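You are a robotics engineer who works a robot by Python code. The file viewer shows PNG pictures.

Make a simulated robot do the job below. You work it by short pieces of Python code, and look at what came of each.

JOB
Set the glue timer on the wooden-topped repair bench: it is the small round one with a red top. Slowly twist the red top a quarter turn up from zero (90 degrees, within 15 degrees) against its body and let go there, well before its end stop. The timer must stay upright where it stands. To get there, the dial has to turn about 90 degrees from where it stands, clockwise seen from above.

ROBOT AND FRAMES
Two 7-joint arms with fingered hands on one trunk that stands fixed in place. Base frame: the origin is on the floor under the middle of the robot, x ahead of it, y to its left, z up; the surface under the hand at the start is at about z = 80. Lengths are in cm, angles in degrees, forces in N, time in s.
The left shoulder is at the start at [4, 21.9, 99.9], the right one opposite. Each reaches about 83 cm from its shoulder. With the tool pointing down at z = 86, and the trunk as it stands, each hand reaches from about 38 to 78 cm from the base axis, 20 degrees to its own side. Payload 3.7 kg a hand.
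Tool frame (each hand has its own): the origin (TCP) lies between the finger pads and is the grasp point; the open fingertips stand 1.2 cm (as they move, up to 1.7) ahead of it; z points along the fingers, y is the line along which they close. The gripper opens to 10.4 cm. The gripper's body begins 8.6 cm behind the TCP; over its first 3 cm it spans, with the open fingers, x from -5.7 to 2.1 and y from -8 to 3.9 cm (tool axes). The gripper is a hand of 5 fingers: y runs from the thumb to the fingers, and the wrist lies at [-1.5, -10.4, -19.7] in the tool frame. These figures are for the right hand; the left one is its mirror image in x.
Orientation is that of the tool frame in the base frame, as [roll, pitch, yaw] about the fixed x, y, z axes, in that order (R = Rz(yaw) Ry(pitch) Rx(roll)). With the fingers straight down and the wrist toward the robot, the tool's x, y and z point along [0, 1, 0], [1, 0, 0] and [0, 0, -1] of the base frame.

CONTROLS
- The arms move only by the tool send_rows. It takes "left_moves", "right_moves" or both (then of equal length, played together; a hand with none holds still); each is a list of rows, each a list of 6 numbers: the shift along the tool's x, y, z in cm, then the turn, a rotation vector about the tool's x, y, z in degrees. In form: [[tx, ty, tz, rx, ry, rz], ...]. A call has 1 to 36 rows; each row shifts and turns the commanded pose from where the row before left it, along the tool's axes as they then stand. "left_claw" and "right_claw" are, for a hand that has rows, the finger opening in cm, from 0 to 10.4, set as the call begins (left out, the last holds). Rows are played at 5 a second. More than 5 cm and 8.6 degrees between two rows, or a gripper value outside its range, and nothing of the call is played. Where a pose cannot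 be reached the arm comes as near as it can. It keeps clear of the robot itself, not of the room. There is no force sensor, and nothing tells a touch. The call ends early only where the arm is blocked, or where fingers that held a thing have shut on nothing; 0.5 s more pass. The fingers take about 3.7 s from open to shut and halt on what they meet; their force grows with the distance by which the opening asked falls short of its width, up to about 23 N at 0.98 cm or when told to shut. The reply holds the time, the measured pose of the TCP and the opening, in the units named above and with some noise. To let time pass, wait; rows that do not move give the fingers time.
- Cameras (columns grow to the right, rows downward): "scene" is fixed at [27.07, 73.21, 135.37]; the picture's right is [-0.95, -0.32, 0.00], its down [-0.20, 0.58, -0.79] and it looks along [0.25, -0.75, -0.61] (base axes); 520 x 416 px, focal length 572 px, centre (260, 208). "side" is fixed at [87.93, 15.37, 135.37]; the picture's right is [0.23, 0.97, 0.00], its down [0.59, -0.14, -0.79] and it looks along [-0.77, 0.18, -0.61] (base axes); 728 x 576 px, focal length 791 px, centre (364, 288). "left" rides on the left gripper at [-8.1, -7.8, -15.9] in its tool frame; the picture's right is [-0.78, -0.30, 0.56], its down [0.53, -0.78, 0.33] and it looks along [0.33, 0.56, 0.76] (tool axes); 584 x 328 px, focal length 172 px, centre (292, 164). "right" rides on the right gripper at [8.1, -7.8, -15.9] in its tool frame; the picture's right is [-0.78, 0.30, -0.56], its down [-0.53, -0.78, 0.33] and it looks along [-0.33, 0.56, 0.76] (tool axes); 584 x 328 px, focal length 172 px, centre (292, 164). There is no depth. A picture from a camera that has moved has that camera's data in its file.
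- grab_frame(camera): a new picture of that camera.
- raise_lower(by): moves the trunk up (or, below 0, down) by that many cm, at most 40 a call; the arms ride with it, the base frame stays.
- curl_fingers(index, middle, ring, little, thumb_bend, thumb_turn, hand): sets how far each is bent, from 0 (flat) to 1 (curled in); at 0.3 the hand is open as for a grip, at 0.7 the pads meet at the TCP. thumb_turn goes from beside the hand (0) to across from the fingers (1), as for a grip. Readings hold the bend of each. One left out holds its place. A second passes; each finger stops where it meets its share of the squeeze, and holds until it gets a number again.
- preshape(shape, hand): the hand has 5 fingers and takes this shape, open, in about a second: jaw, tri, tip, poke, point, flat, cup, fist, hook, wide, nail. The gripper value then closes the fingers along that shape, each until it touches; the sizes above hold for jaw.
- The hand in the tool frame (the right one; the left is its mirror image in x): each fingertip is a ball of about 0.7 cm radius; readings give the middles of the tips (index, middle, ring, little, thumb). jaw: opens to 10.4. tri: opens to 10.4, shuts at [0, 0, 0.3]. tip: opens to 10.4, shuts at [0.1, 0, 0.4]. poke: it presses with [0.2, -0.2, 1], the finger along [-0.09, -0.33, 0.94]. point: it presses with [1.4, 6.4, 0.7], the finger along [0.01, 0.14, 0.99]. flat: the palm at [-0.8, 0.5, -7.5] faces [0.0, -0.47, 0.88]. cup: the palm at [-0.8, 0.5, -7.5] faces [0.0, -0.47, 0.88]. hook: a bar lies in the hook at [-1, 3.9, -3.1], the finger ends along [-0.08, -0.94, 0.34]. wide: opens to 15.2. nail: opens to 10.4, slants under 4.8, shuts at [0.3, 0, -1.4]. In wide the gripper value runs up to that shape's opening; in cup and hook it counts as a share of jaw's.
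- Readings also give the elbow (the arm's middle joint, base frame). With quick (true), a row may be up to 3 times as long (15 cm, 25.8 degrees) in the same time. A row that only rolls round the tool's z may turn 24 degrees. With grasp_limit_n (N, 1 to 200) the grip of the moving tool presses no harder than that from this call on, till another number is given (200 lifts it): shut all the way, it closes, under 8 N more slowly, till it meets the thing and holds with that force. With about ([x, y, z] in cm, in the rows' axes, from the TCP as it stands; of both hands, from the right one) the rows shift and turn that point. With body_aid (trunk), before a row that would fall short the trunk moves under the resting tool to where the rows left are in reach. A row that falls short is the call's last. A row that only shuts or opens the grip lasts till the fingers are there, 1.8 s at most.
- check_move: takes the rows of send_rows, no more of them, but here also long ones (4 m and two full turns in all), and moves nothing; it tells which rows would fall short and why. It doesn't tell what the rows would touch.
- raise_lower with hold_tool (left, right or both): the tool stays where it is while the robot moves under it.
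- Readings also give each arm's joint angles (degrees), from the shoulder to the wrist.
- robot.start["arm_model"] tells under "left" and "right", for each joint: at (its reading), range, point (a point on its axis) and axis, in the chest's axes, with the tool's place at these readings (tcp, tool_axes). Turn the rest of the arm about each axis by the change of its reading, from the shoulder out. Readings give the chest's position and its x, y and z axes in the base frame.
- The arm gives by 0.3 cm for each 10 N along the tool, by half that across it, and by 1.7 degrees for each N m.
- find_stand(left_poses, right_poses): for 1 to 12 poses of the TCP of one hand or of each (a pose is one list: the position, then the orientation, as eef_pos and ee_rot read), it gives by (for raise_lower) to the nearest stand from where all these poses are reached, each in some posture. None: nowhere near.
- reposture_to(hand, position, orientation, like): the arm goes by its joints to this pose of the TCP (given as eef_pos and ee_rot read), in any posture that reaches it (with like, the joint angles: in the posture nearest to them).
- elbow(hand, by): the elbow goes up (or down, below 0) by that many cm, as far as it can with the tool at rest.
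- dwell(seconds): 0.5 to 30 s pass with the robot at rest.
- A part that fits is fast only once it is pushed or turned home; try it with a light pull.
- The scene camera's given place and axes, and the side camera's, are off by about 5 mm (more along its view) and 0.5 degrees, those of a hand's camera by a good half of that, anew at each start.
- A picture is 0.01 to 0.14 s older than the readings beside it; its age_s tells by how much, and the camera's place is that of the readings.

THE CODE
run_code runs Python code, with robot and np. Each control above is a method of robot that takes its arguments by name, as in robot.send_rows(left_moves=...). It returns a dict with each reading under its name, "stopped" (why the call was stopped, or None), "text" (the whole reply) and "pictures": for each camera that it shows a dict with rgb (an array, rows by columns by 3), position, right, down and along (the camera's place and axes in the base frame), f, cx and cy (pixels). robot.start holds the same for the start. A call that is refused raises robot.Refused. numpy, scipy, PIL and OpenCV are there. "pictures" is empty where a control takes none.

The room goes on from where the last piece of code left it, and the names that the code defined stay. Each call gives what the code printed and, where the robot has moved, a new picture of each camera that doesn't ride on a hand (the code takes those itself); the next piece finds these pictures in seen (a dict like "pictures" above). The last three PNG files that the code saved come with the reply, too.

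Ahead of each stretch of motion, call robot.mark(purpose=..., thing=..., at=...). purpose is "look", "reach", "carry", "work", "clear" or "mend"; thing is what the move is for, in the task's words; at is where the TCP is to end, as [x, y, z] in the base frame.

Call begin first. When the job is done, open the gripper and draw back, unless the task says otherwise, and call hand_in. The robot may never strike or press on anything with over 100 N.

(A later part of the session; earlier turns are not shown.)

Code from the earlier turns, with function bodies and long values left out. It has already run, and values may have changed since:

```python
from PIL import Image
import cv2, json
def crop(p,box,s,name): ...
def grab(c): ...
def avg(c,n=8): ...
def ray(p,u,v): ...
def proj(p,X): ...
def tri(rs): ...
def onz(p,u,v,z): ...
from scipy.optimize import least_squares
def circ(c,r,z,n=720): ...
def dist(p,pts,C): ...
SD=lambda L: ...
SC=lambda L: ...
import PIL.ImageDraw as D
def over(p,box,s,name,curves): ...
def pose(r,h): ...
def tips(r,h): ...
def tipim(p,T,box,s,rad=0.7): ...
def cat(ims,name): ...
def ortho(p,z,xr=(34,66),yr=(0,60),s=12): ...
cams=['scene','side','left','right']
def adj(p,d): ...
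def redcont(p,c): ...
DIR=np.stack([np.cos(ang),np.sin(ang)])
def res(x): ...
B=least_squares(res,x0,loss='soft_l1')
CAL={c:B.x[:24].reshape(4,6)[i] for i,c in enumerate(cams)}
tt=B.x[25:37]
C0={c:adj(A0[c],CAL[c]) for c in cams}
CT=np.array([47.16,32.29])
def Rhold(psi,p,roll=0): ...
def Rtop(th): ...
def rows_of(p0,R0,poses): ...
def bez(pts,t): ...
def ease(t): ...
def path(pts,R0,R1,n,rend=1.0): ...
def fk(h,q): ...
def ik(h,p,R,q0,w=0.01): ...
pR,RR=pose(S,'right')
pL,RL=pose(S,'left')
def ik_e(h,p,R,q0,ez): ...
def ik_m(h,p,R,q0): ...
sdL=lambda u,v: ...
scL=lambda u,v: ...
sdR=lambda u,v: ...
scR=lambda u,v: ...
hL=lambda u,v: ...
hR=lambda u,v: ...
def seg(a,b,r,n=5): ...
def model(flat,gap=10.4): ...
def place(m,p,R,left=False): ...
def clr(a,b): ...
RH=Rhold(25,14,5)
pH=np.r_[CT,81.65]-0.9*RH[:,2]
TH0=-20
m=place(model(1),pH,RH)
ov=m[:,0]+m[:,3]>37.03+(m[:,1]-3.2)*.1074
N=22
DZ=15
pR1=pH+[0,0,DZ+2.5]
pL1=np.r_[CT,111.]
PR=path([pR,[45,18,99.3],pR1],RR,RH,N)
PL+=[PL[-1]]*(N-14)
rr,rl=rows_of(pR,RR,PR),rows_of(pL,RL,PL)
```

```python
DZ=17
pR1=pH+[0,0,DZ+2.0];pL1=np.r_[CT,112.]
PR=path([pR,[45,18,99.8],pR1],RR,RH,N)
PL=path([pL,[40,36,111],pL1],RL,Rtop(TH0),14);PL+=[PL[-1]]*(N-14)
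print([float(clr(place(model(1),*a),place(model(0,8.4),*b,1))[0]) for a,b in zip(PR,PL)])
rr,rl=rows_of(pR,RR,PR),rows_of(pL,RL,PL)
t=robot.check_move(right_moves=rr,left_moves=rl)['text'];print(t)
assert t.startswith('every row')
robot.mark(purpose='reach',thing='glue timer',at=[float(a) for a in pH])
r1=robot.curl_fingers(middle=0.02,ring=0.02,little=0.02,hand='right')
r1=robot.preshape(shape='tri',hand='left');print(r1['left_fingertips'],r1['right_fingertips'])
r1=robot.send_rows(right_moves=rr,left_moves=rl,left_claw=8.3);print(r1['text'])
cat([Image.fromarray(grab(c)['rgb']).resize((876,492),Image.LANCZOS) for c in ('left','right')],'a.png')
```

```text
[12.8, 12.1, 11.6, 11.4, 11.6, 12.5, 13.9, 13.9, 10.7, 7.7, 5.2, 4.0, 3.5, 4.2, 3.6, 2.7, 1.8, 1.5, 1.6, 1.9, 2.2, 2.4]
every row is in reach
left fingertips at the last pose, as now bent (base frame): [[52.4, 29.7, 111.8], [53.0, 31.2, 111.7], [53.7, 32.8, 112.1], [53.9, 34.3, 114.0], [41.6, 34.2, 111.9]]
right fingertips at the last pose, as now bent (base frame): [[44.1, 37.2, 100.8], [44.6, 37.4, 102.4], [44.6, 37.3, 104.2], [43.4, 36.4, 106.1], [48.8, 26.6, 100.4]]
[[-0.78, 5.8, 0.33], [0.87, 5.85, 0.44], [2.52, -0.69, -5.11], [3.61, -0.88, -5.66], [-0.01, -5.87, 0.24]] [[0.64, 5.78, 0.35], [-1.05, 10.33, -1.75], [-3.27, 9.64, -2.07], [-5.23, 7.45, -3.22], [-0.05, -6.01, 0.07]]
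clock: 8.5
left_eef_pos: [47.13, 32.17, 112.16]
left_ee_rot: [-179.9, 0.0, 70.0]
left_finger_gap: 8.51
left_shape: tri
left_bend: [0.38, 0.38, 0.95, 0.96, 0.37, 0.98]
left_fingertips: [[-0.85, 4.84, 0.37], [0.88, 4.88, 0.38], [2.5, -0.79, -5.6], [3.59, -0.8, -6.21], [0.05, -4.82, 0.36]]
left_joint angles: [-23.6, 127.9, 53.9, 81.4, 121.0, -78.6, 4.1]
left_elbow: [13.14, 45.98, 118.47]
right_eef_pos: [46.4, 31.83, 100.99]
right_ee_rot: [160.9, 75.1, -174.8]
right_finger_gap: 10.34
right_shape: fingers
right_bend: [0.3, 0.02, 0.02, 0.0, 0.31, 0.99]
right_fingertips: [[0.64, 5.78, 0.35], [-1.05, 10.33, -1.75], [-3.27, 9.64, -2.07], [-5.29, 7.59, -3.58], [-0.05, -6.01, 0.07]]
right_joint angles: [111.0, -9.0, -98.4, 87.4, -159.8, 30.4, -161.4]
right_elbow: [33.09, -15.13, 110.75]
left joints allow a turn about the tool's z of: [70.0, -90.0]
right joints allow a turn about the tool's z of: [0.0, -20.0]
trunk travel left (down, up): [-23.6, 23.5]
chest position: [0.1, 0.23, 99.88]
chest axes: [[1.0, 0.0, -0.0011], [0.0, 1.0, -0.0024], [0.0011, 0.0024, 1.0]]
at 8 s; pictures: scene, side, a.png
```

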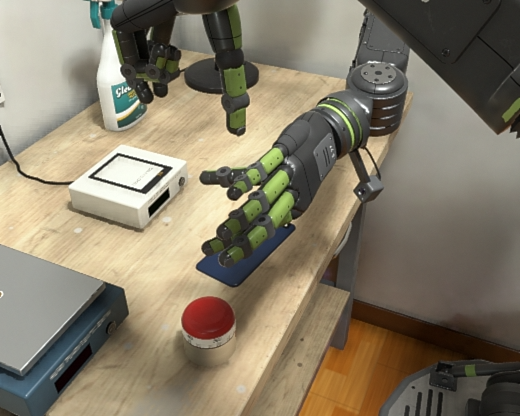

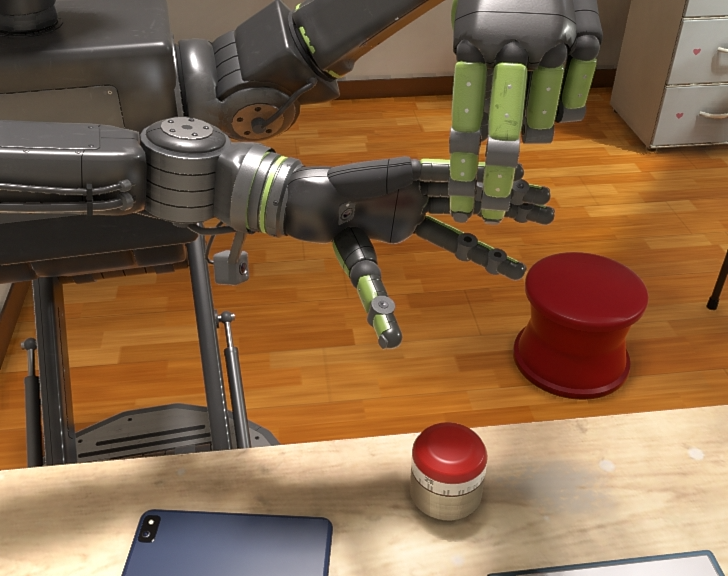

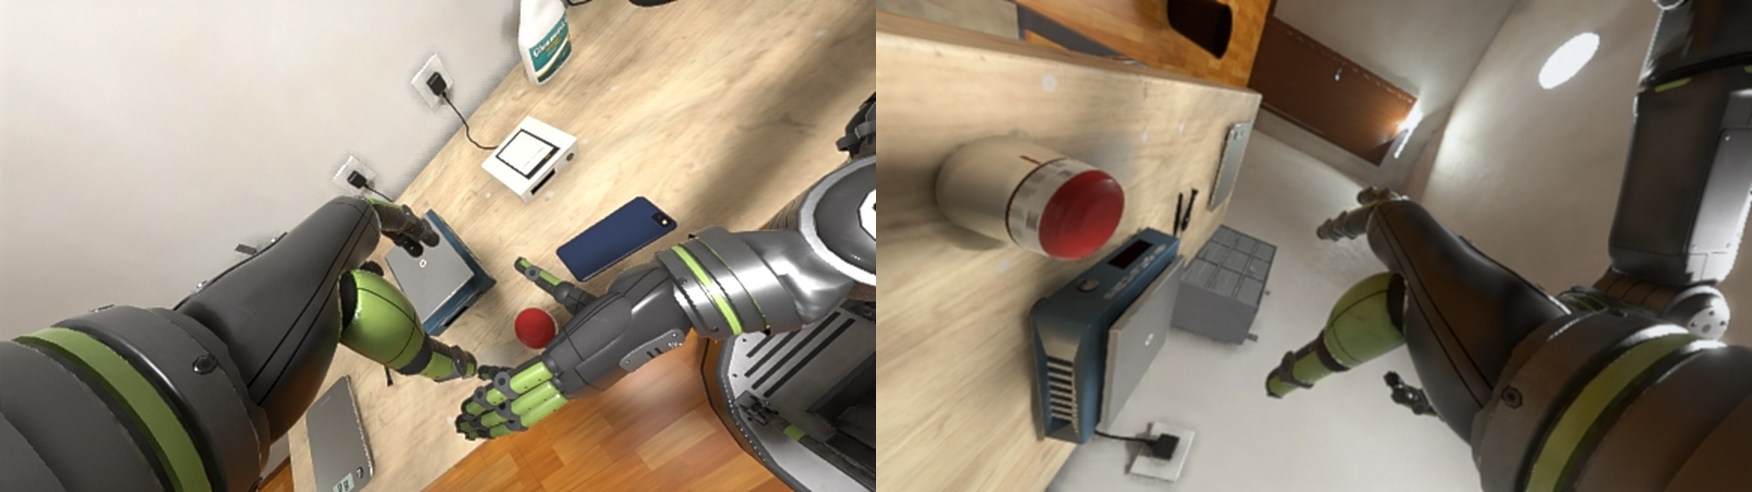

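```python
A1={c:avg(c) for c in cams};C1={c:adj(A1[c],CAL[c]) for c in cams}
cv=[circ(tt[:2],tt[2+2*i],tt[3+2*i]) for i in range(5)]
def dots(p,box,s,curves,step=12):
    im=Image.fromarray(p['rgb']).crop(box);im=im.resize((im.width*s,im.height*s),Image.LANCZOS);d=D.Draw(im)
    for C in curves:
        for q in (proj(p,C[::step] if len(C)>50 else C)-box[:2])*s:d.ellipse([q[0]-1.2,q[1]-1.2,q[0]+1.2,q[1]+1.2],fill=(0,255,255))
    return im
XS=B.x[38:].reshape(-1,3)
dots(C1['right'],(20,30,230,200),7,cv+[XS]).save('a.png')
tipim(C1['side'],np.vstack([tips(r1,'right'),tips(r1,'left')]),(200,140,570,360),4).save('b.png')
def unwrap(p,c=CT,z0=81.5,z1=85.3):
    a=np.radians(np.arange(0,360,.25));z=np.arange(z1,z0,-0.02);Aa,Z=np.meshgrid(a,z);Rr=np.interp(Z,[80,83.38,84.86,85.44],[3.13,3.13,3.01,2.89])
    X=np.stack([c[0]+Rr*np.cos(Aa),c[1]+Rr*np.sin(Aa),Z],-1)
    q=proj(p,X.reshape(-1,3)).reshape(*Z.shape,2).astype(np.float32)-.5
    im=cv2.remap(p['rgb'],q[...,0],q[...,1],cv2.INTER_CUBIC)
    v=p['position']-X;im[(v[...,0]*np.cos(Aa)+v[...,1]*np.sin(Aa))<0]=0
    for k in range(0,360,30):cv2.putText(im,str(k),(k*4+2,12),0,.4,(0,255,255));im[:8,k*4]=(0,255,255)
    return im
U0=np.vstack([unwrap(p) for p in (C1['side'],C1['scene'],C1['right'],C0['right'],C0['left'])])
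Image.fromarray(U0).save('c.png')
print(C1['right']['position'])
```

```text
[33.68 18.39 96.52]
at 8 s; pictures: a.png, b.png, c.png
```

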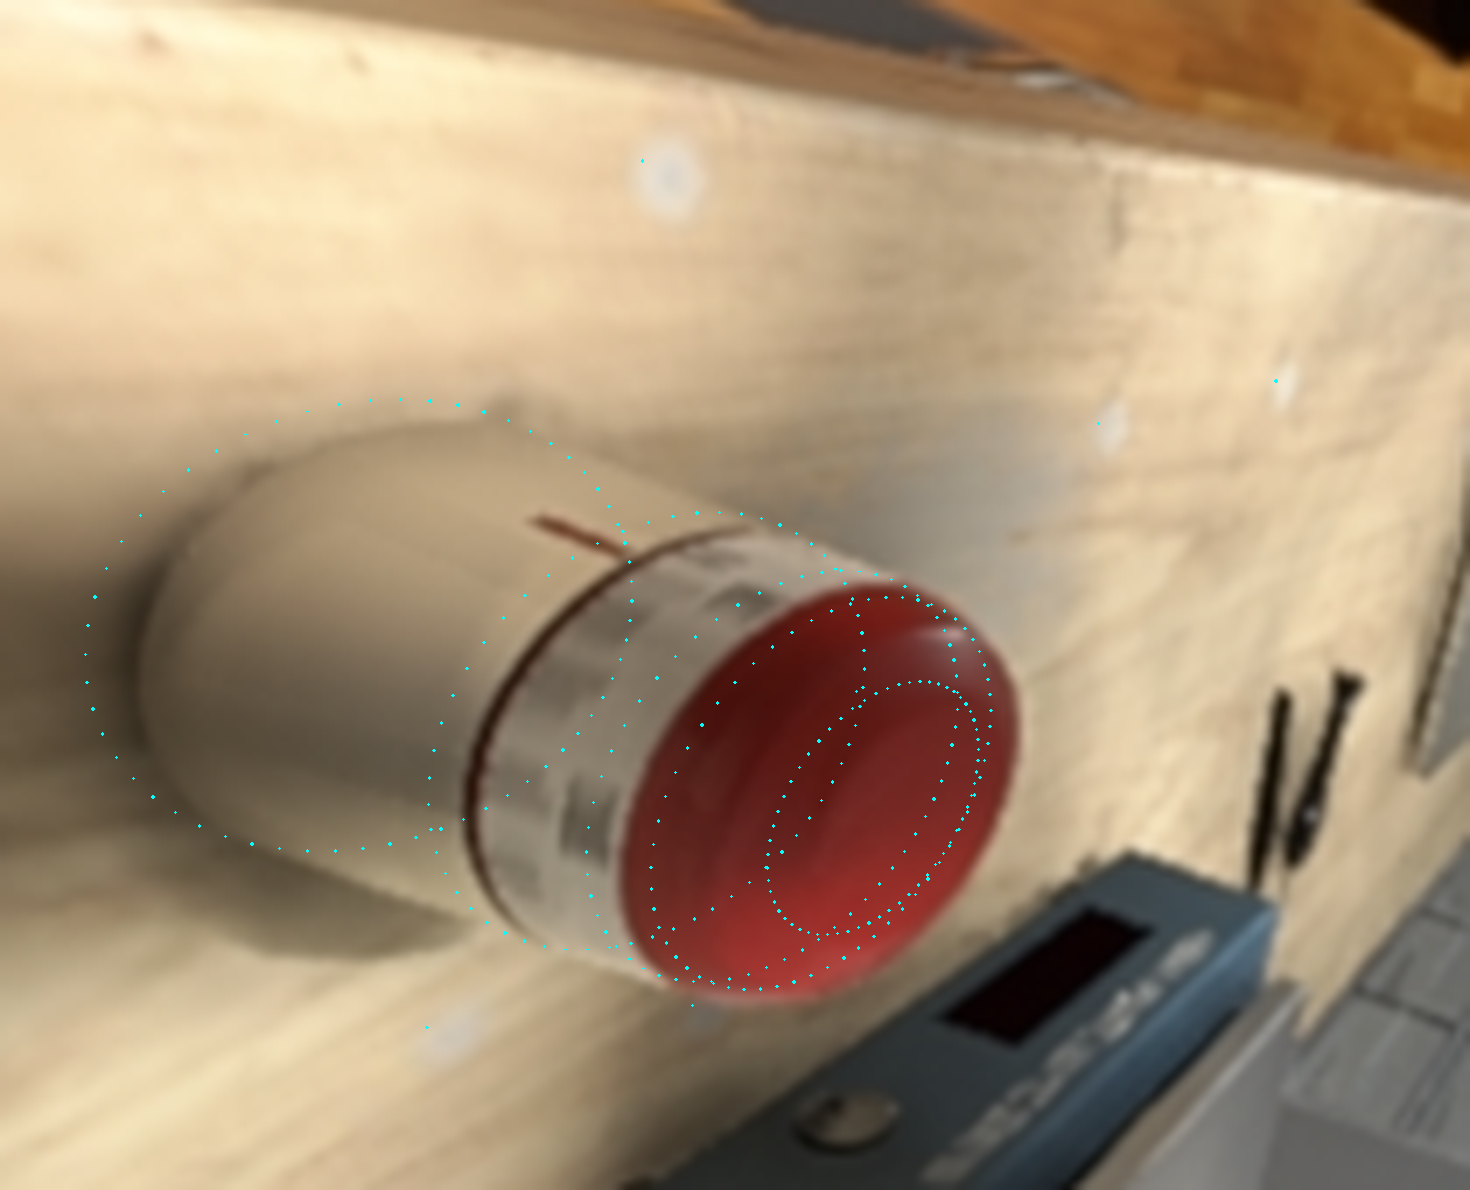

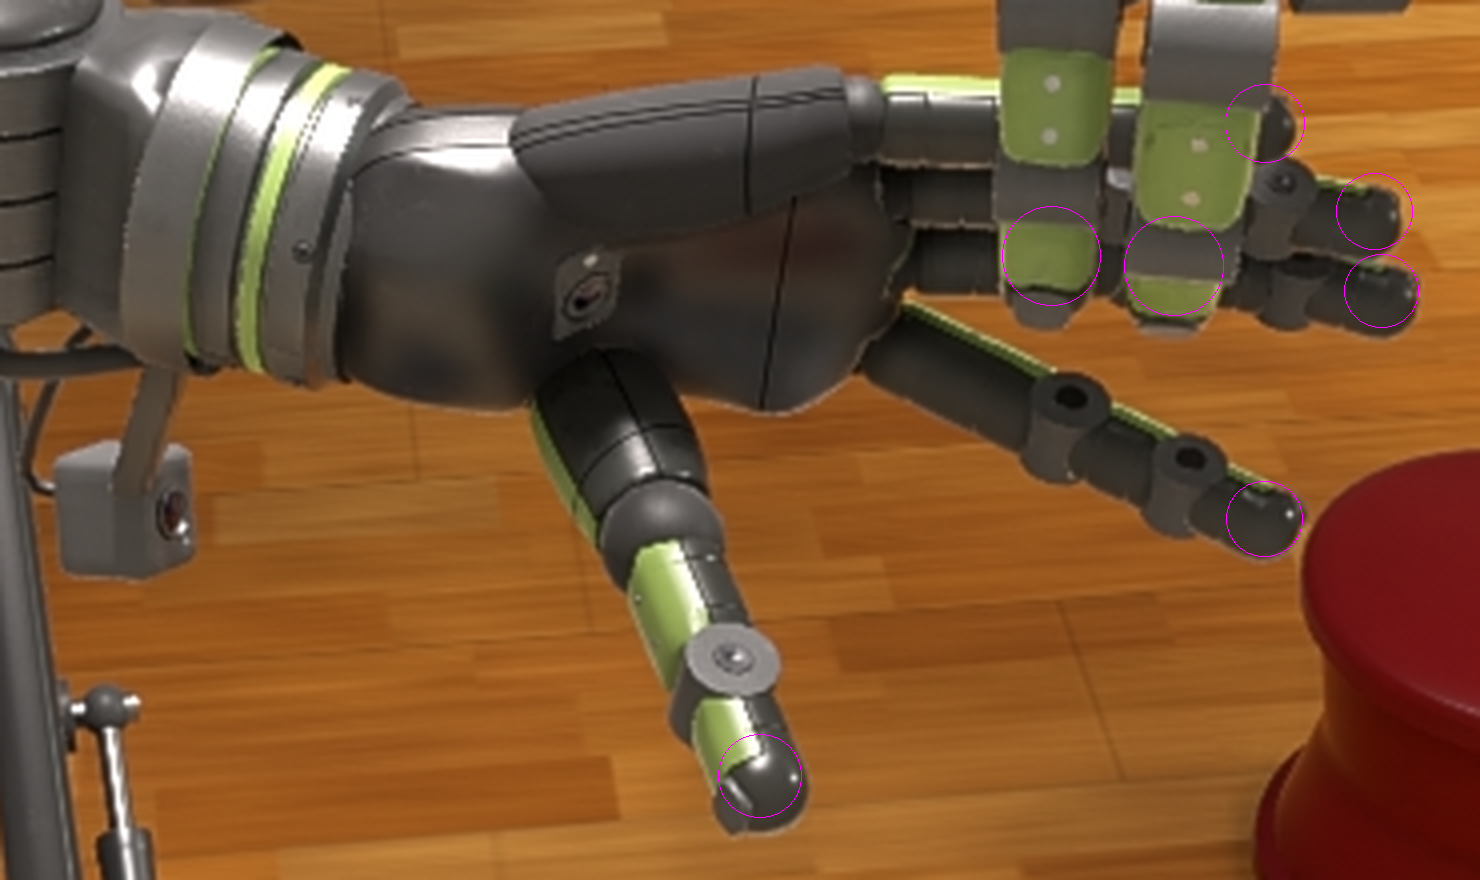

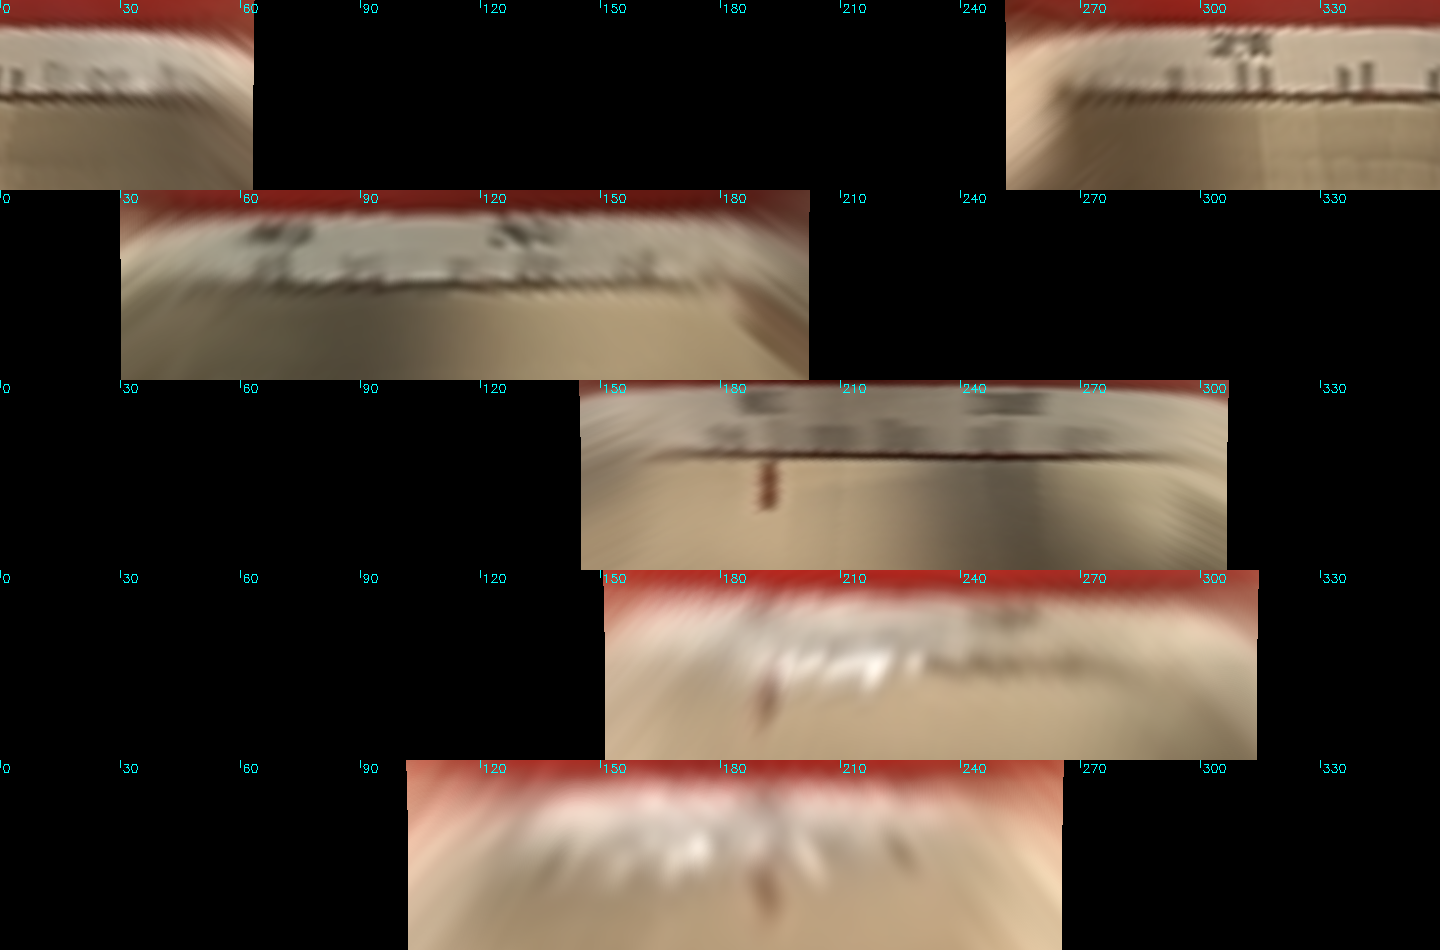

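```python
g=lambda u,v:(20+u/7,30+v/7)
ex={0:g(668,178),2:g(448,1038),7:g(1111,428),8:g(1285,385)}
seam1=[g(*q) for q in [(720,530),(640,560),(560,625),(495,715),(470,810),(485,890)]]
red1=[g(*q) for q in [(840,587),(760,628),(680,705),(630,800),(618,880),(640,955)]]
sup1=(redcont(A1['right'],np.array([47.1,32.3,85]))@DIR).max(0)
T1=tips(r1,'right')
def res2(x):
    o=list(res(x));d=x[:24].reshape(4,6);t=x[25:37];X=x[38:].reshape(-1,3)
    c=adj(A1['right'],d[3]);s_=adj(A1['side'],d[1])
    for k,uv in ex.items():o+=list((proj(c,X[k])[0]-uv)/0.5)
    for q in seam1:o.append((np.linalg.norm(onz(c,*q,t[7])[:2]-t[:2])-t[6])/0.06)
    for q in red1:o.append((np.linalg.norm(onz(c,*q,t[5])[:2]-t[:2])-t[4])/0.06)
    for i,uv in ((0,(1266,523)),(1,(1382,302)),(2,(1366,218)),(4,(765,789))):o+=list((proj(s_,T1[i]+x[37]*RH@([0,-.25,1] if i==4 else [0,.3,1] if i==0 else [0,.77,.63]))[0]-(200+uv[0]/4,140+uv[1]/4))/1.3)
    return np.array(o)
B2=least_squares(res2,B.x,loss='soft_l1');sdv=np.sqrt(np.diag(np.linalg.inv(B2.jac.T@B2.jac)))
print(B2.x[:24].reshape(4,6));print('table',B2.x[24],sdv[24]);print(B2.x[25:38]);print(sdv[25:38]);print(np.sqrt(np.mean(B2.fun**2)),np.abs(B2.fun).max(),B2.fun[-28:])
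```

```text
[[-0.16  0.    0.74  0.37  0.22  0.17]
 [-0.07 -0.36  0.16 -0.02  0.21 -0.2 ]
 [ 0.19 -0.1   0.34 -0.11  0.31 -0.01]
 [ 0.19 -0.12  0.37 -0.12 -0.28 -0.08]]
table 80.12589990275342 0.08323618490506556
[47.12 32.29  1.89 86.15  3.   85.1   3.18 83.72  3.06 80.33  2.89 85.67  0.01]
[0.04 0.06 0.03 0.09 0.02 0.08 0.05 0.09 0.07 0.14 0.05 0.11 0.07]
0.5727770161906302 2.4761462311332836 [-0.06  0.3   0.73 -0.47 -0.37  0.95 -0.3   0.51  0.2  -0.18 -0.76 -0.17 -0.1  -0.24  0.51 -0.53 -0.13  0.12  0.13  0.52 -0.22  1.05 -0.05 -0.45
  1.78  0.48 -0.87 -0.56]
at 8 s; pictures: none, as the robot has not moved
```

```python
CAL={c:B2.x[:24].reshape(4,6)[i] for i,c in enumerate(cams)};ZT=B2.x[24];tt=B2.x[25:37];CT=tt[:2].copy()
pH=np.r_[CT,81.95]-0.7*RH[:,2]
robot.mark(purpose='reach',thing="glue timer's body",at=[float(a) for a in pH])
r2=robot.raise_lower(by=-17);print(r2['text'])
A2={c:avg(c,5) for c in cams};C2={c:adj(A2[c],CAL[c]) for c in cams}
cv=[circ(tt[:2],tt[2+2*i],tt[3+2*i]) for i in range(5)]
dots(C2['right'],(150,50,400,300),4,cv).save('a.png')
dots(C2['left'],(220,100,450,328),5,cv).save('b.png')
```

```text
clock: 11.1
left_eef_pos: [47.29, 32.19, 95.18]
left_ee_rot: [-179.9, 0.0, 70.0]
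left_finger_gap: 8.51
left_shape: tri
left_bend: [0.38, 0.38, 0.95, 0.96, 0.37, 0.98]
left_fingertips: [[-0.85, 4.84, 0.37], [0.88, 4.88, 0.38], [2.5, -0.79, -5.6], [3.59, -0.8, -6.21], [0.05, -4.82, 0.36]]
left_joint angles: [-24.3, 127.6, 55.1, 81.2, 120.4, -79.1, 4.2]
left_elbow: [13.36, 46.04, 101.02]
right_eef_pos: [46.25, 31.87, 83.9]
right_ee_rot: [160.8, 75.2, -174.8]
right_finger_gap: 10.33
right_shape: fingers
right_bend: [0.3, 0.02, 0.02, 0.02, 0.31, 0.99]
right_fingertips: [[0.64, 5.78, 0.35], [-1.05, 10.33, -1.75], [-3.27, 9.64, -2.07], [-5.3, 7.49, -3.43], [-0.04, -6.03, 0.22]]
right_joint angles: [110.9, -9.1, -98.2, 87.2, -159.6, 30.4, -161.6]
right_elbow: [33.0, -14.82, 93.56]
trunk travel left (down, up): [-6.6, 40.5]
chest position: [0.13, 0.26, 82.9]
chest axes: [[1.0, 0.0, -0.0007], [0.0, 1.0, -0.0024], [0.0007, 0.0024, 1.0]]
at 11 s; pictures: scene, side, a.png, b.png
```

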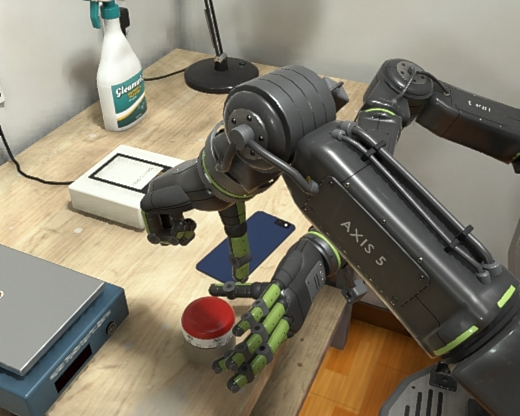

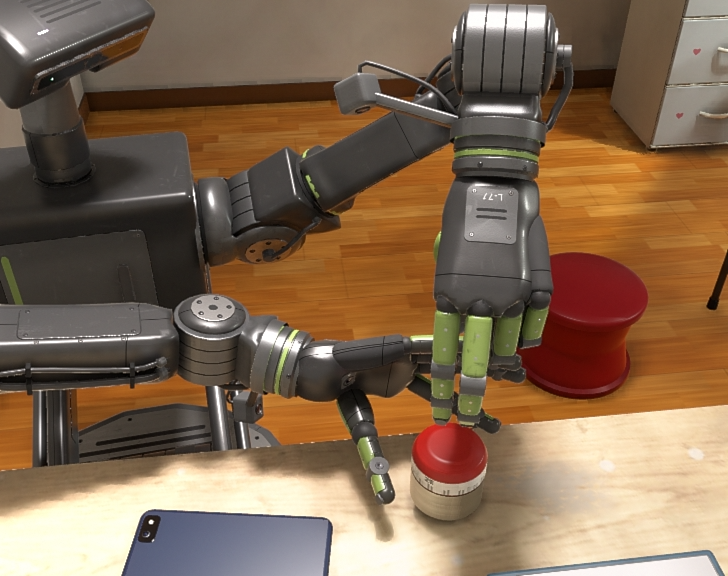

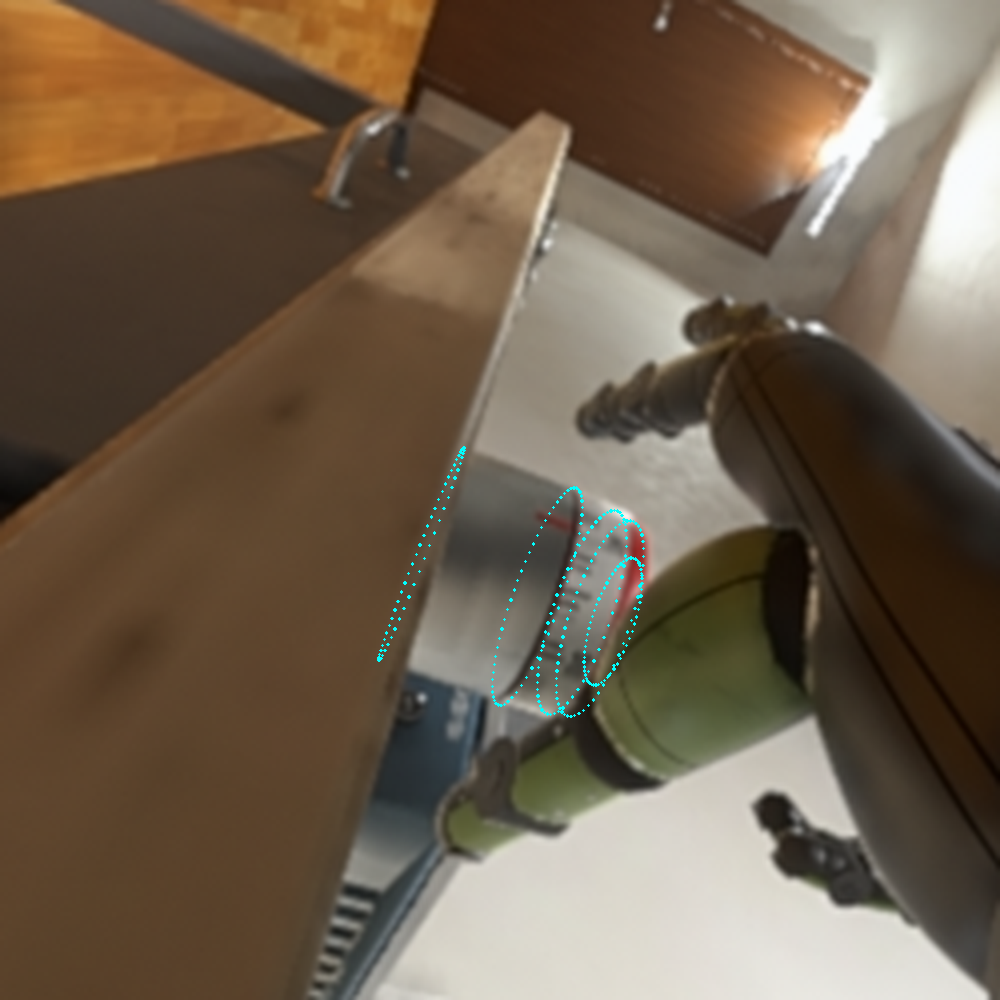

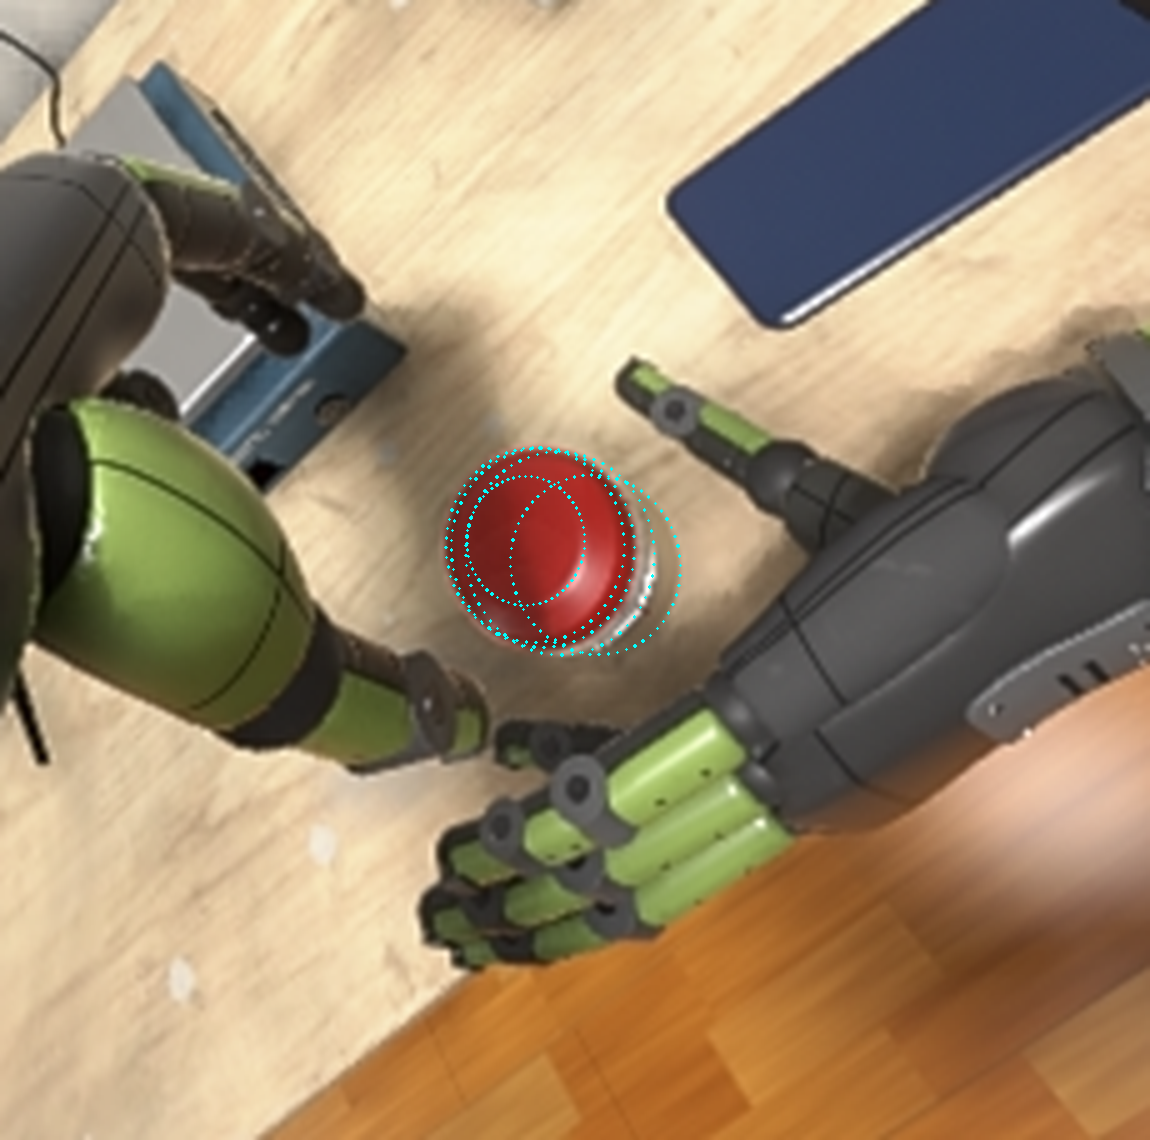

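```python
pH=np.r_[CT,81.95]-0.6*RH[:,2];pG=np.r_[CT,85.3]
for th in (-20,-25,-30,-70,-100,-115,-120):
    print(th,*[clr(place(model(1,6.3),pH,RH),place(model(0,g_),pG+[0,0,.3],Rtop(th),1)) for g_ in (6.1,7.8)])
cR=pR1-[0,0,17]+[-.03,-.05,.05];cL=pL1-[0,0,17]+[.03,-.08,.12]
TH1=-25
PR=path([cR,pH],RH,RH,6);PR+=[PR[-1]]*4
PL=path([cL,pG],Rtop(TH0),Rtop(TH1),10,0.6)
rr,rl=rows_of(cR,RH,PR),rows_of(cL,Rtop(TH0),PL)
print([float(clr(place(model(1),*a),place(model(0,7.9),*b,1))[0]) for a,b in zip(PR,PL)])
print(robot.check_move(right_moves=rr+[[0]*6]*21,left_moves=rl+[[0,0,0,0,0,5]]*21)['text'])
```

```text
-20 (np.float64(0.9), array([42.4, 34.1, 82.3]), array([43.6, 33.6, 84.6])) (np.float64(0.6), array([41. , 34.1, 88.8]), array([43.4, 33.5, 88.7]))
-25 (np.float64(0.9), array([42.4, 34.1, 82.3]), array([43.7, 33.9, 84.6])) (np.float64(0.6), array([41. , 34.1, 88.8]), array([43.5, 33.9, 88.7]))
-30 (np.float64(1.0), array([42.4, 34.1, 82.3]), array([43.9, 34.2, 84.6])) (np.float64(0.7), array([41.2, 35. , 88.7]), array([43.5, 34.3, 87.8]))
-70 (np.float64(0.9), array([47.1, 28.2, 82. ]), array([47.8, 28.6, 84.6])) (np.float64(1.2), array([47.1, 28.2, 82. ]), array([48.1, 27.8, 84.8]))
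-100 (np.float64(0.6), array([45.3, 27.7, 82.4]), array([45.9, 28.7, 84.6])) (np.float64(0.5), array([45.3, 27.7, 82.4]), array([45.7, 27.9, 84.8]))
-115 (np.float64(0.5), array([46.2, 27.9, 82.2]), array([46.5, 28.4, 84.5])) (np.float64(0.5), array([44.5, 27.4, 82.7]), array([44.6, 28.4, 84.8]))
-120 (np.float64(0.5), array([46.2, 27.9, 82.2]), array([46.2, 28.5, 84.5])) (np.float64(0.4), array([45.3, 27.7, 82.4]), array([45.8, 27.8, 84.7]))
[2.3, 1.9, 1.3, 0.8, 0.3, 0.3, 0.3, 0.4, 0.5, 0.6]
left hand would fall short: row 31 (row 31: joint 2, 5, 6 at its end (1 is at the shoulder); short by 0.1 cm and 4.0 degrees; the last pose is in reach with the trunk moved by 5.0 cm; with body_aid the robot looks for a place from which the rows are in reach)
left fingertips at the last pose, as now bent (base frame): [[43.3, 29.2, 84.8], [44.6, 28.0, 84.8], [49.5, 31.3, 90.8], [50.4, 30.6, 91.4], [50.3, 36.0, 84.9]]
right fingertips at the last pose, as now bent (base frame): [[44.3, 37.4, 82.0], [41.2, 40.7, 84.5], [41.7, 40.0, 86.5], [41.8, 37.5, 88.7], [49.1, 26.6, 81.5]]
at 11 s; pictures: scene, side
```

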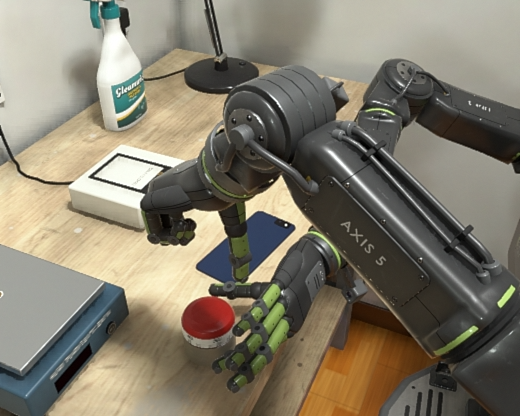

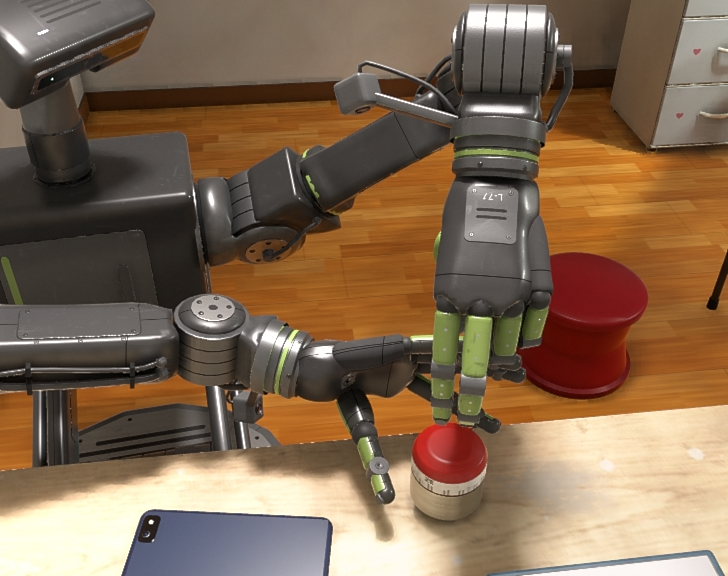

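```python
pH=np.r_[CT,81.9]-0.6*RH[:,2]
robot.mark(purpose='reach',thing="glue timer's body",at=[float(a) for a in pH])
r3=robot.send_rows(right_moves=rows_of(cR,RH,path([cR,pH],RH,RH,4)));print(r3['stopped'],r3['right_eef_pos'],r3['right_ee_rot'],pH)
assert r3['stopped'] is None and np.linalg.norm(np.array(r3['right_eef_pos'])-pH)<0.45
r3=robot.curl_fingers(index=0.62,thumb_bend=0.62,hand='right');print(r3['text'])
print(tips(r3,'right'))
A3={c:avg(c,5) for c in cams};C3={c:adj(A3[c],CAL[c]) for c in cams}
dots(C3['right'],(220,110,370,290),5,cv[2:3]).save('a.png')
dots(C3['left'],(280,150,400,290),7,cv[1:3]).save('b.png')
cat([dots(C3['side'],(360,390,520,540),5,cv[1:3]),dots(C3['scene'],(160,275,280,395),6,cv[1:3])],'c.png')
```

```text
None [46.51, 31.99, 81.96] [160.9, 75.1, -174.8] [46.6  32.04 82.05]
clock: 13.5
left_eef_pos: [47.23, 32.11, 95.15]
left_ee_rot: [-179.9, 0.0, 70.0]
left_finger_gap: 8.51
left_shape: tri
left_bend: [0.38, 0.38, 0.95, 0.96, 0.37, 0.98]
left_fingertips: [[-0.85, 4.84, 0.37], [0.88, 4.88, 0.38], [2.5, -0.79, -5.6], [3.59, -0.8, -6.21], [0.05, -4.82, 0.36]]
left_joint angles: [-24.3, 127.5, 55.1, 81.3, 120.3, -79.1, 4.2]
left_elbow: [13.36, 46.04, 101.02]
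right_eef_pos: [46.49, 31.97, 81.94]
right_ee_rot: [160.9, 75.1, -174.7]
right_finger_gap: 5.77
right_shape: fingers
right_bend: [0.54, 0.02, 0.02, 0.02, 0.06, 1.0]
right_fingertips: [[0.76, 2.43, 0.74], [-1.05, 10.33, -1.75], [-3.27, 9.64, -2.07], [-5.3, 7.49, -3.43], [0.44, -4.84, 0.29]]
right_joint angles: [107.6, -9.5, -98.6, 87.1, -163.2, 31.0, -161.1]
right_elbow: [33.7, -14.7, 92.03]
trunk travel left (down, up): [-6.6, 40.5]
chest position: [0.13, 0.27, 82.89]
chest axes: [[1.0, 0.0001, -0.0008], [-0.0001, 1.0, -0.0026], [0.0008, 0.0026, 1.0]]
[[45.97 34.47 81.23]
 [41.07 40.7  84.25]
 [41.63 39.99 86.41]
 [41.82 37.52 88.53]
 [48.58 27.67 81.04]]
at 13 s; pictures: scene, side, a.png, b.png, c.png
```

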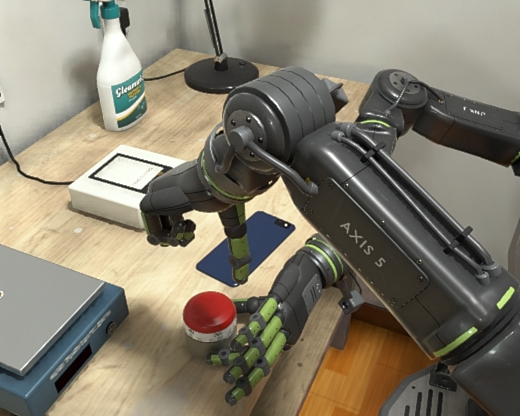

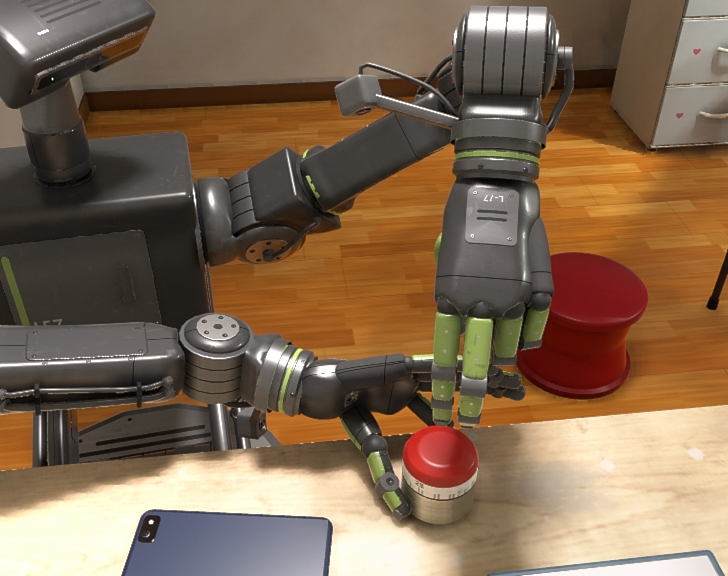

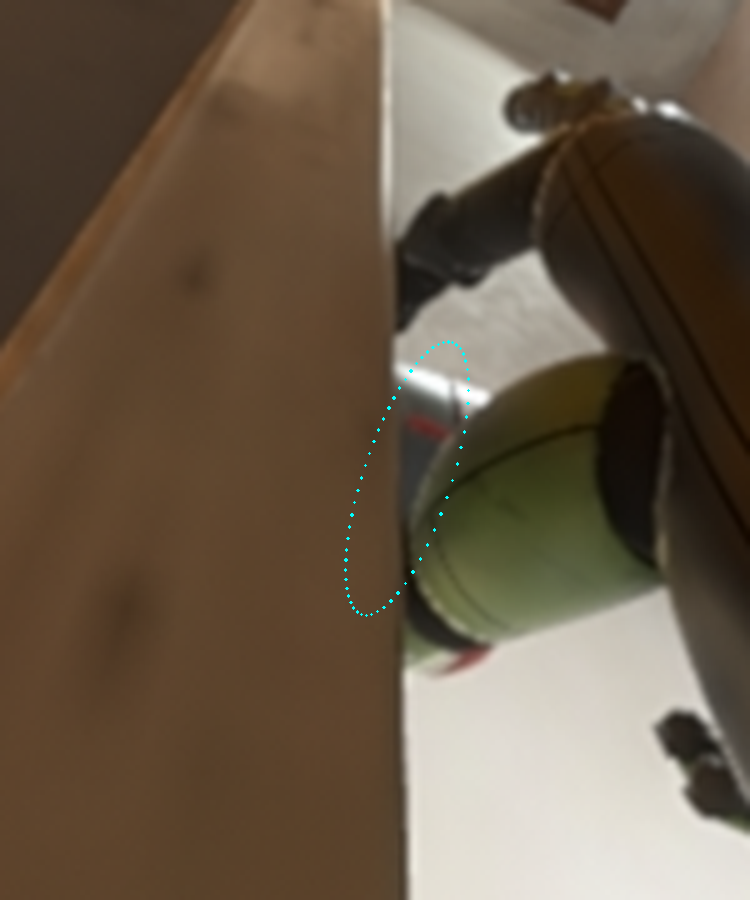

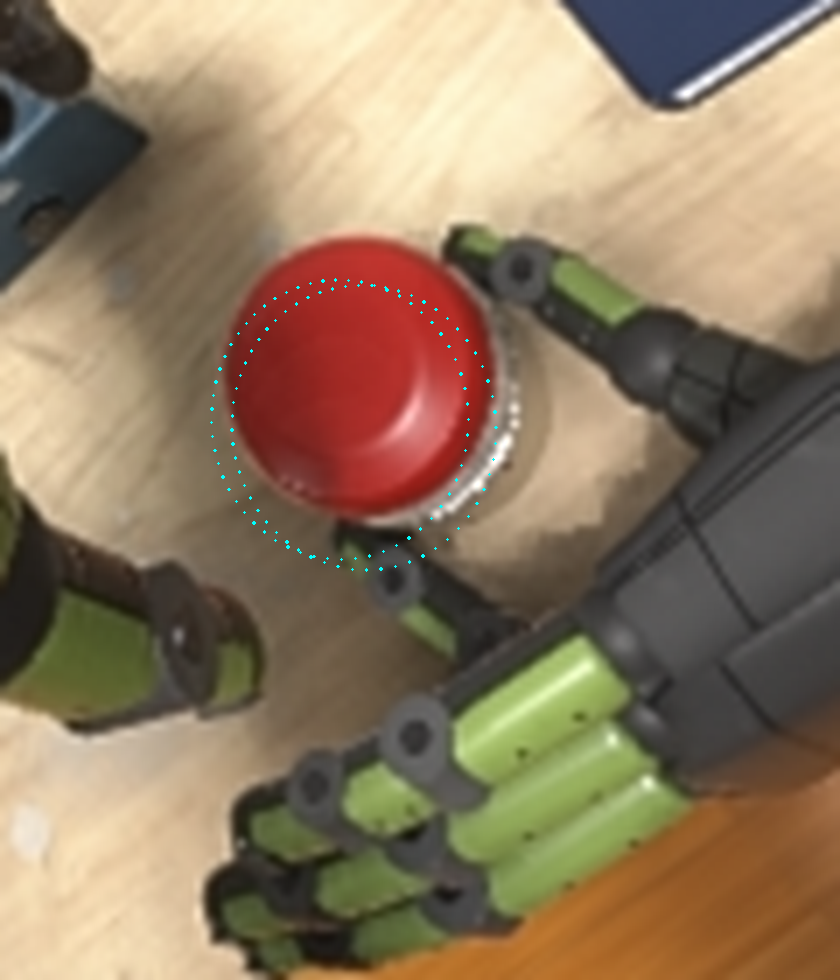

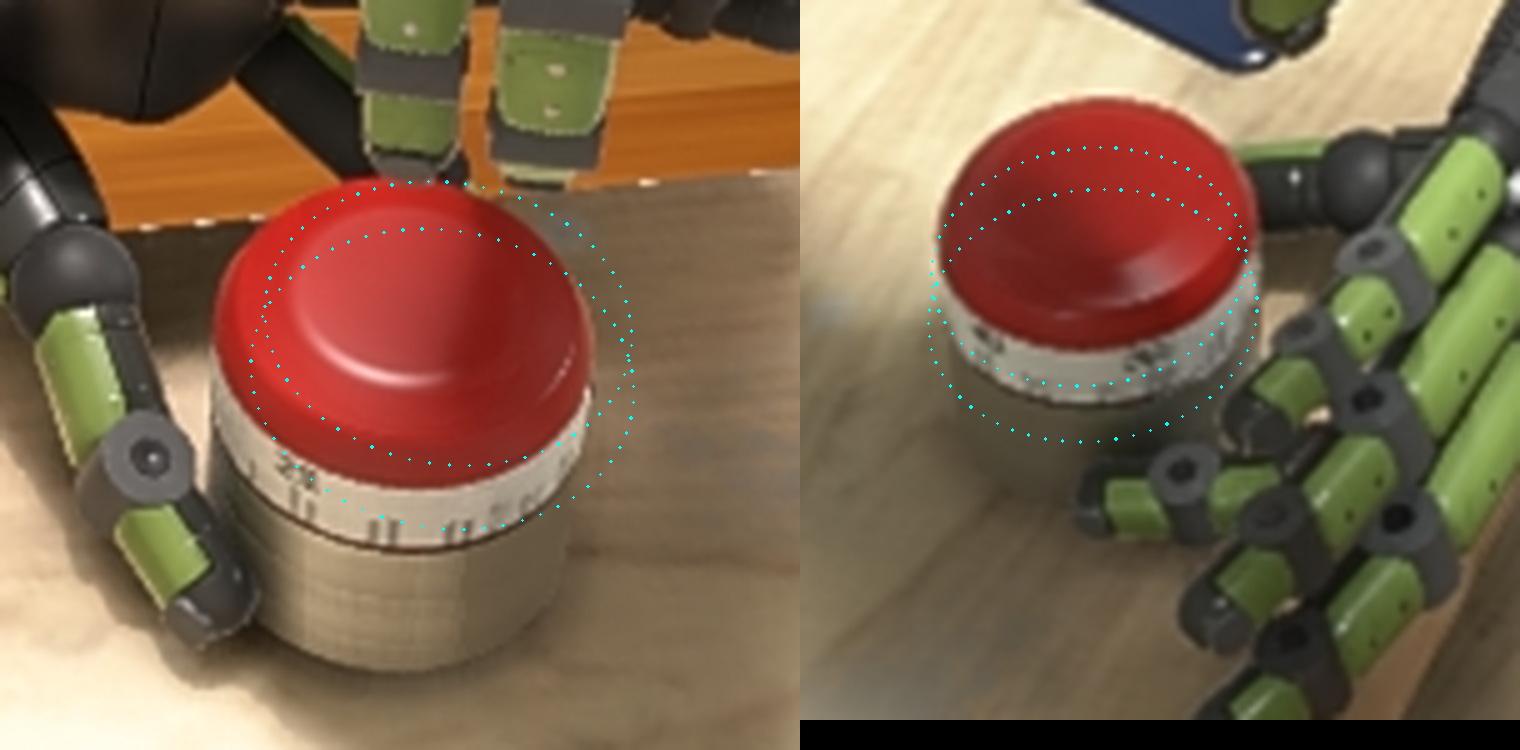

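```python
def redcont2(p,c):
    im=p['rgb'].astype(np.float32);s=6
    u,v=proj(p,c)[0].astype(int);w=int(5.2*p['f']/((c-p['position'])@p['along'])*1.1)
    u0,v0=max(u-w,0),max(v-w,0)
    sub=cv2.resize(im[v0:v+w,u0:u+w],None,fx=s,fy=s,interpolation=cv2.INTER_CUBIC)
    m=((sub[...,0]>1.65*sub[...,1])&(sub[...,1]-sub[...,2]<25)&(sub[...,0]>50)).astype(np.uint8)
    m=cv2.morphologyEx(m,cv2.MORPH_OPEN,np.ones((15,15),np.uint8))
    cs,_=cv2.findContours(m,cv2.RETR_EXTERNAL,cv2.CHAIN_APPROX_NONE);cc=max(cs,key=cv2.contourArea)[:,0]
    return (cc+0.5)/s+[u0,v0]
cap0=np.vstack([circ([0,0],tt[2],tt[3],90),circ([0,0],tt[4],tt[5],120),circ([0,0],tt[10],tt[11],120)])
def fitcap(Cs,use):
    sp={c:(redcont2(Cs[c],np.r_[CT,85.3])@DIR).max(0) for c in use}
    s=least_squares(lambda x:np.concatenate([(proj(Cs[c],cap0+x)@DIR).max(0)-sp[c] for c in use]),np.r_[CT,0],loss='soft_l1',f_scale=.5)
    return s.x,np.abs(s.fun).mean()
print('before',fitcap(C2,['scene','side','left']));print('after',fitcap(C3,['scene','side','left']))
A4={c:avg(c,5) for c in cams};C4={c:adj(A4[c],CAL[c]) for c in cams}
x,_=fitcap(C4,['scene','side','left']);print('now',x,_);CT2=x[:2]
U1=np.vstack([unwrap(p,CT2) for p in (C4['side'],C4['scene'],C4['right'],C4['left'])]);Image.fromarray(U1).save('a.png')
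T=tips(r3,'right');print((T[0]+T[4])/2,np.linalg.norm(T[[0,4],:2]-CT2,axis=1))
```

```text
before (array([47.1 , 32.28, -0.03]), np.float64(0.44509799924878957))
after (array([47.3 , 31.39, -0.03]), np.float64(0.7147134938937826))
now [47.3  31.39 -0.02] 0.722333673141985
[47.27 31.07 81.13] [3.36 3.94]
at 13 s; pictures: a.png
```

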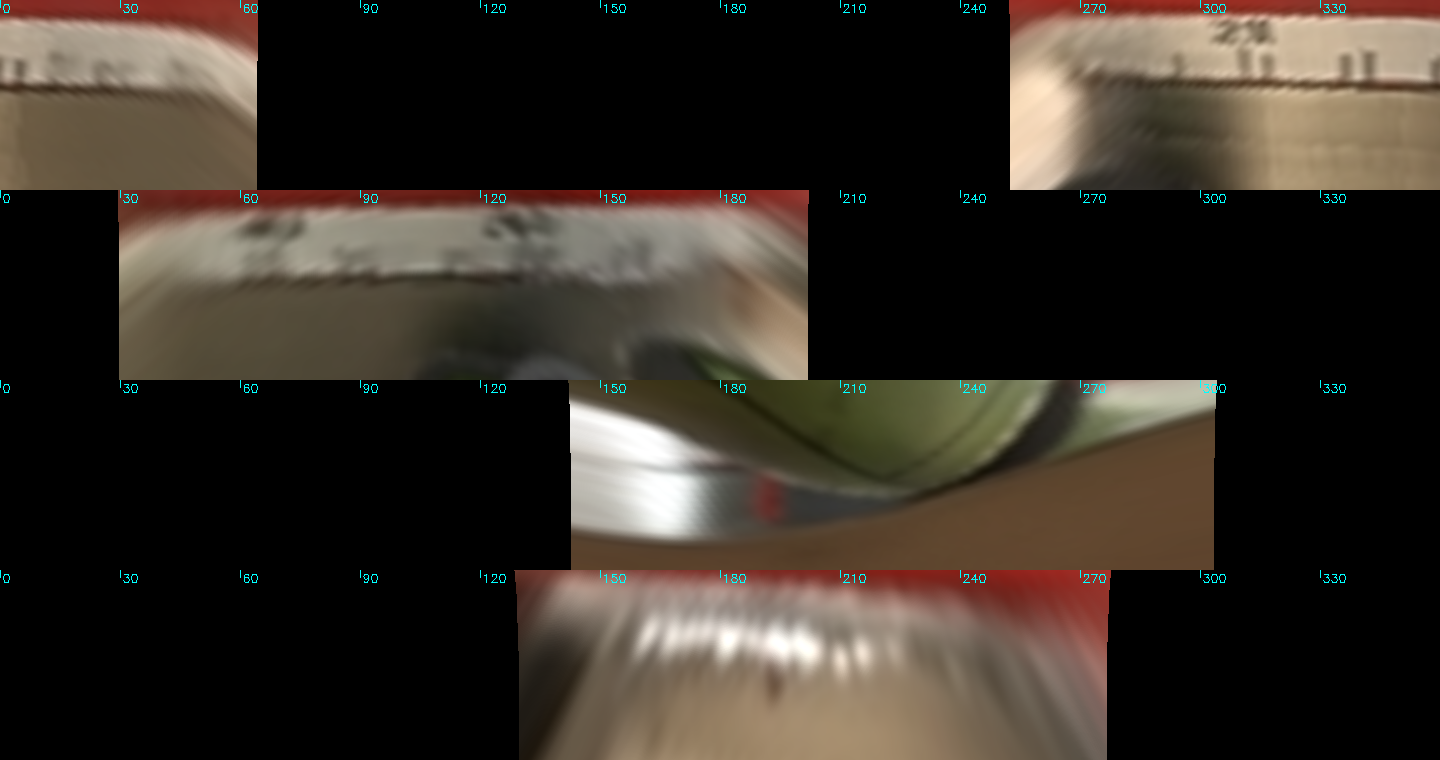

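```python
cv2_=[circ(CT2,tt[2+2*i],tt[3+2*i]) for i in range(4)]
cat([dots(C2['side'],(390,410,510,540),7,cv[:4]),dots(C4['side'],(382,414,502,544),7,cv2_)],'a.png')
cat([dots(C2['scene'],(165,285,255,375),9,cv[:4]),dots(C4['scene'],(165,280,255,370),9,cv2_)],'b.png')
cat([dots(C2['left'],(295,175,370,245),11,cv[:4]),dots(C4['left'],(295,170,370,240),11,cv2_)],'c.png')
```

```text
at 13 s; pictures: a.png, b.png, c.png
```

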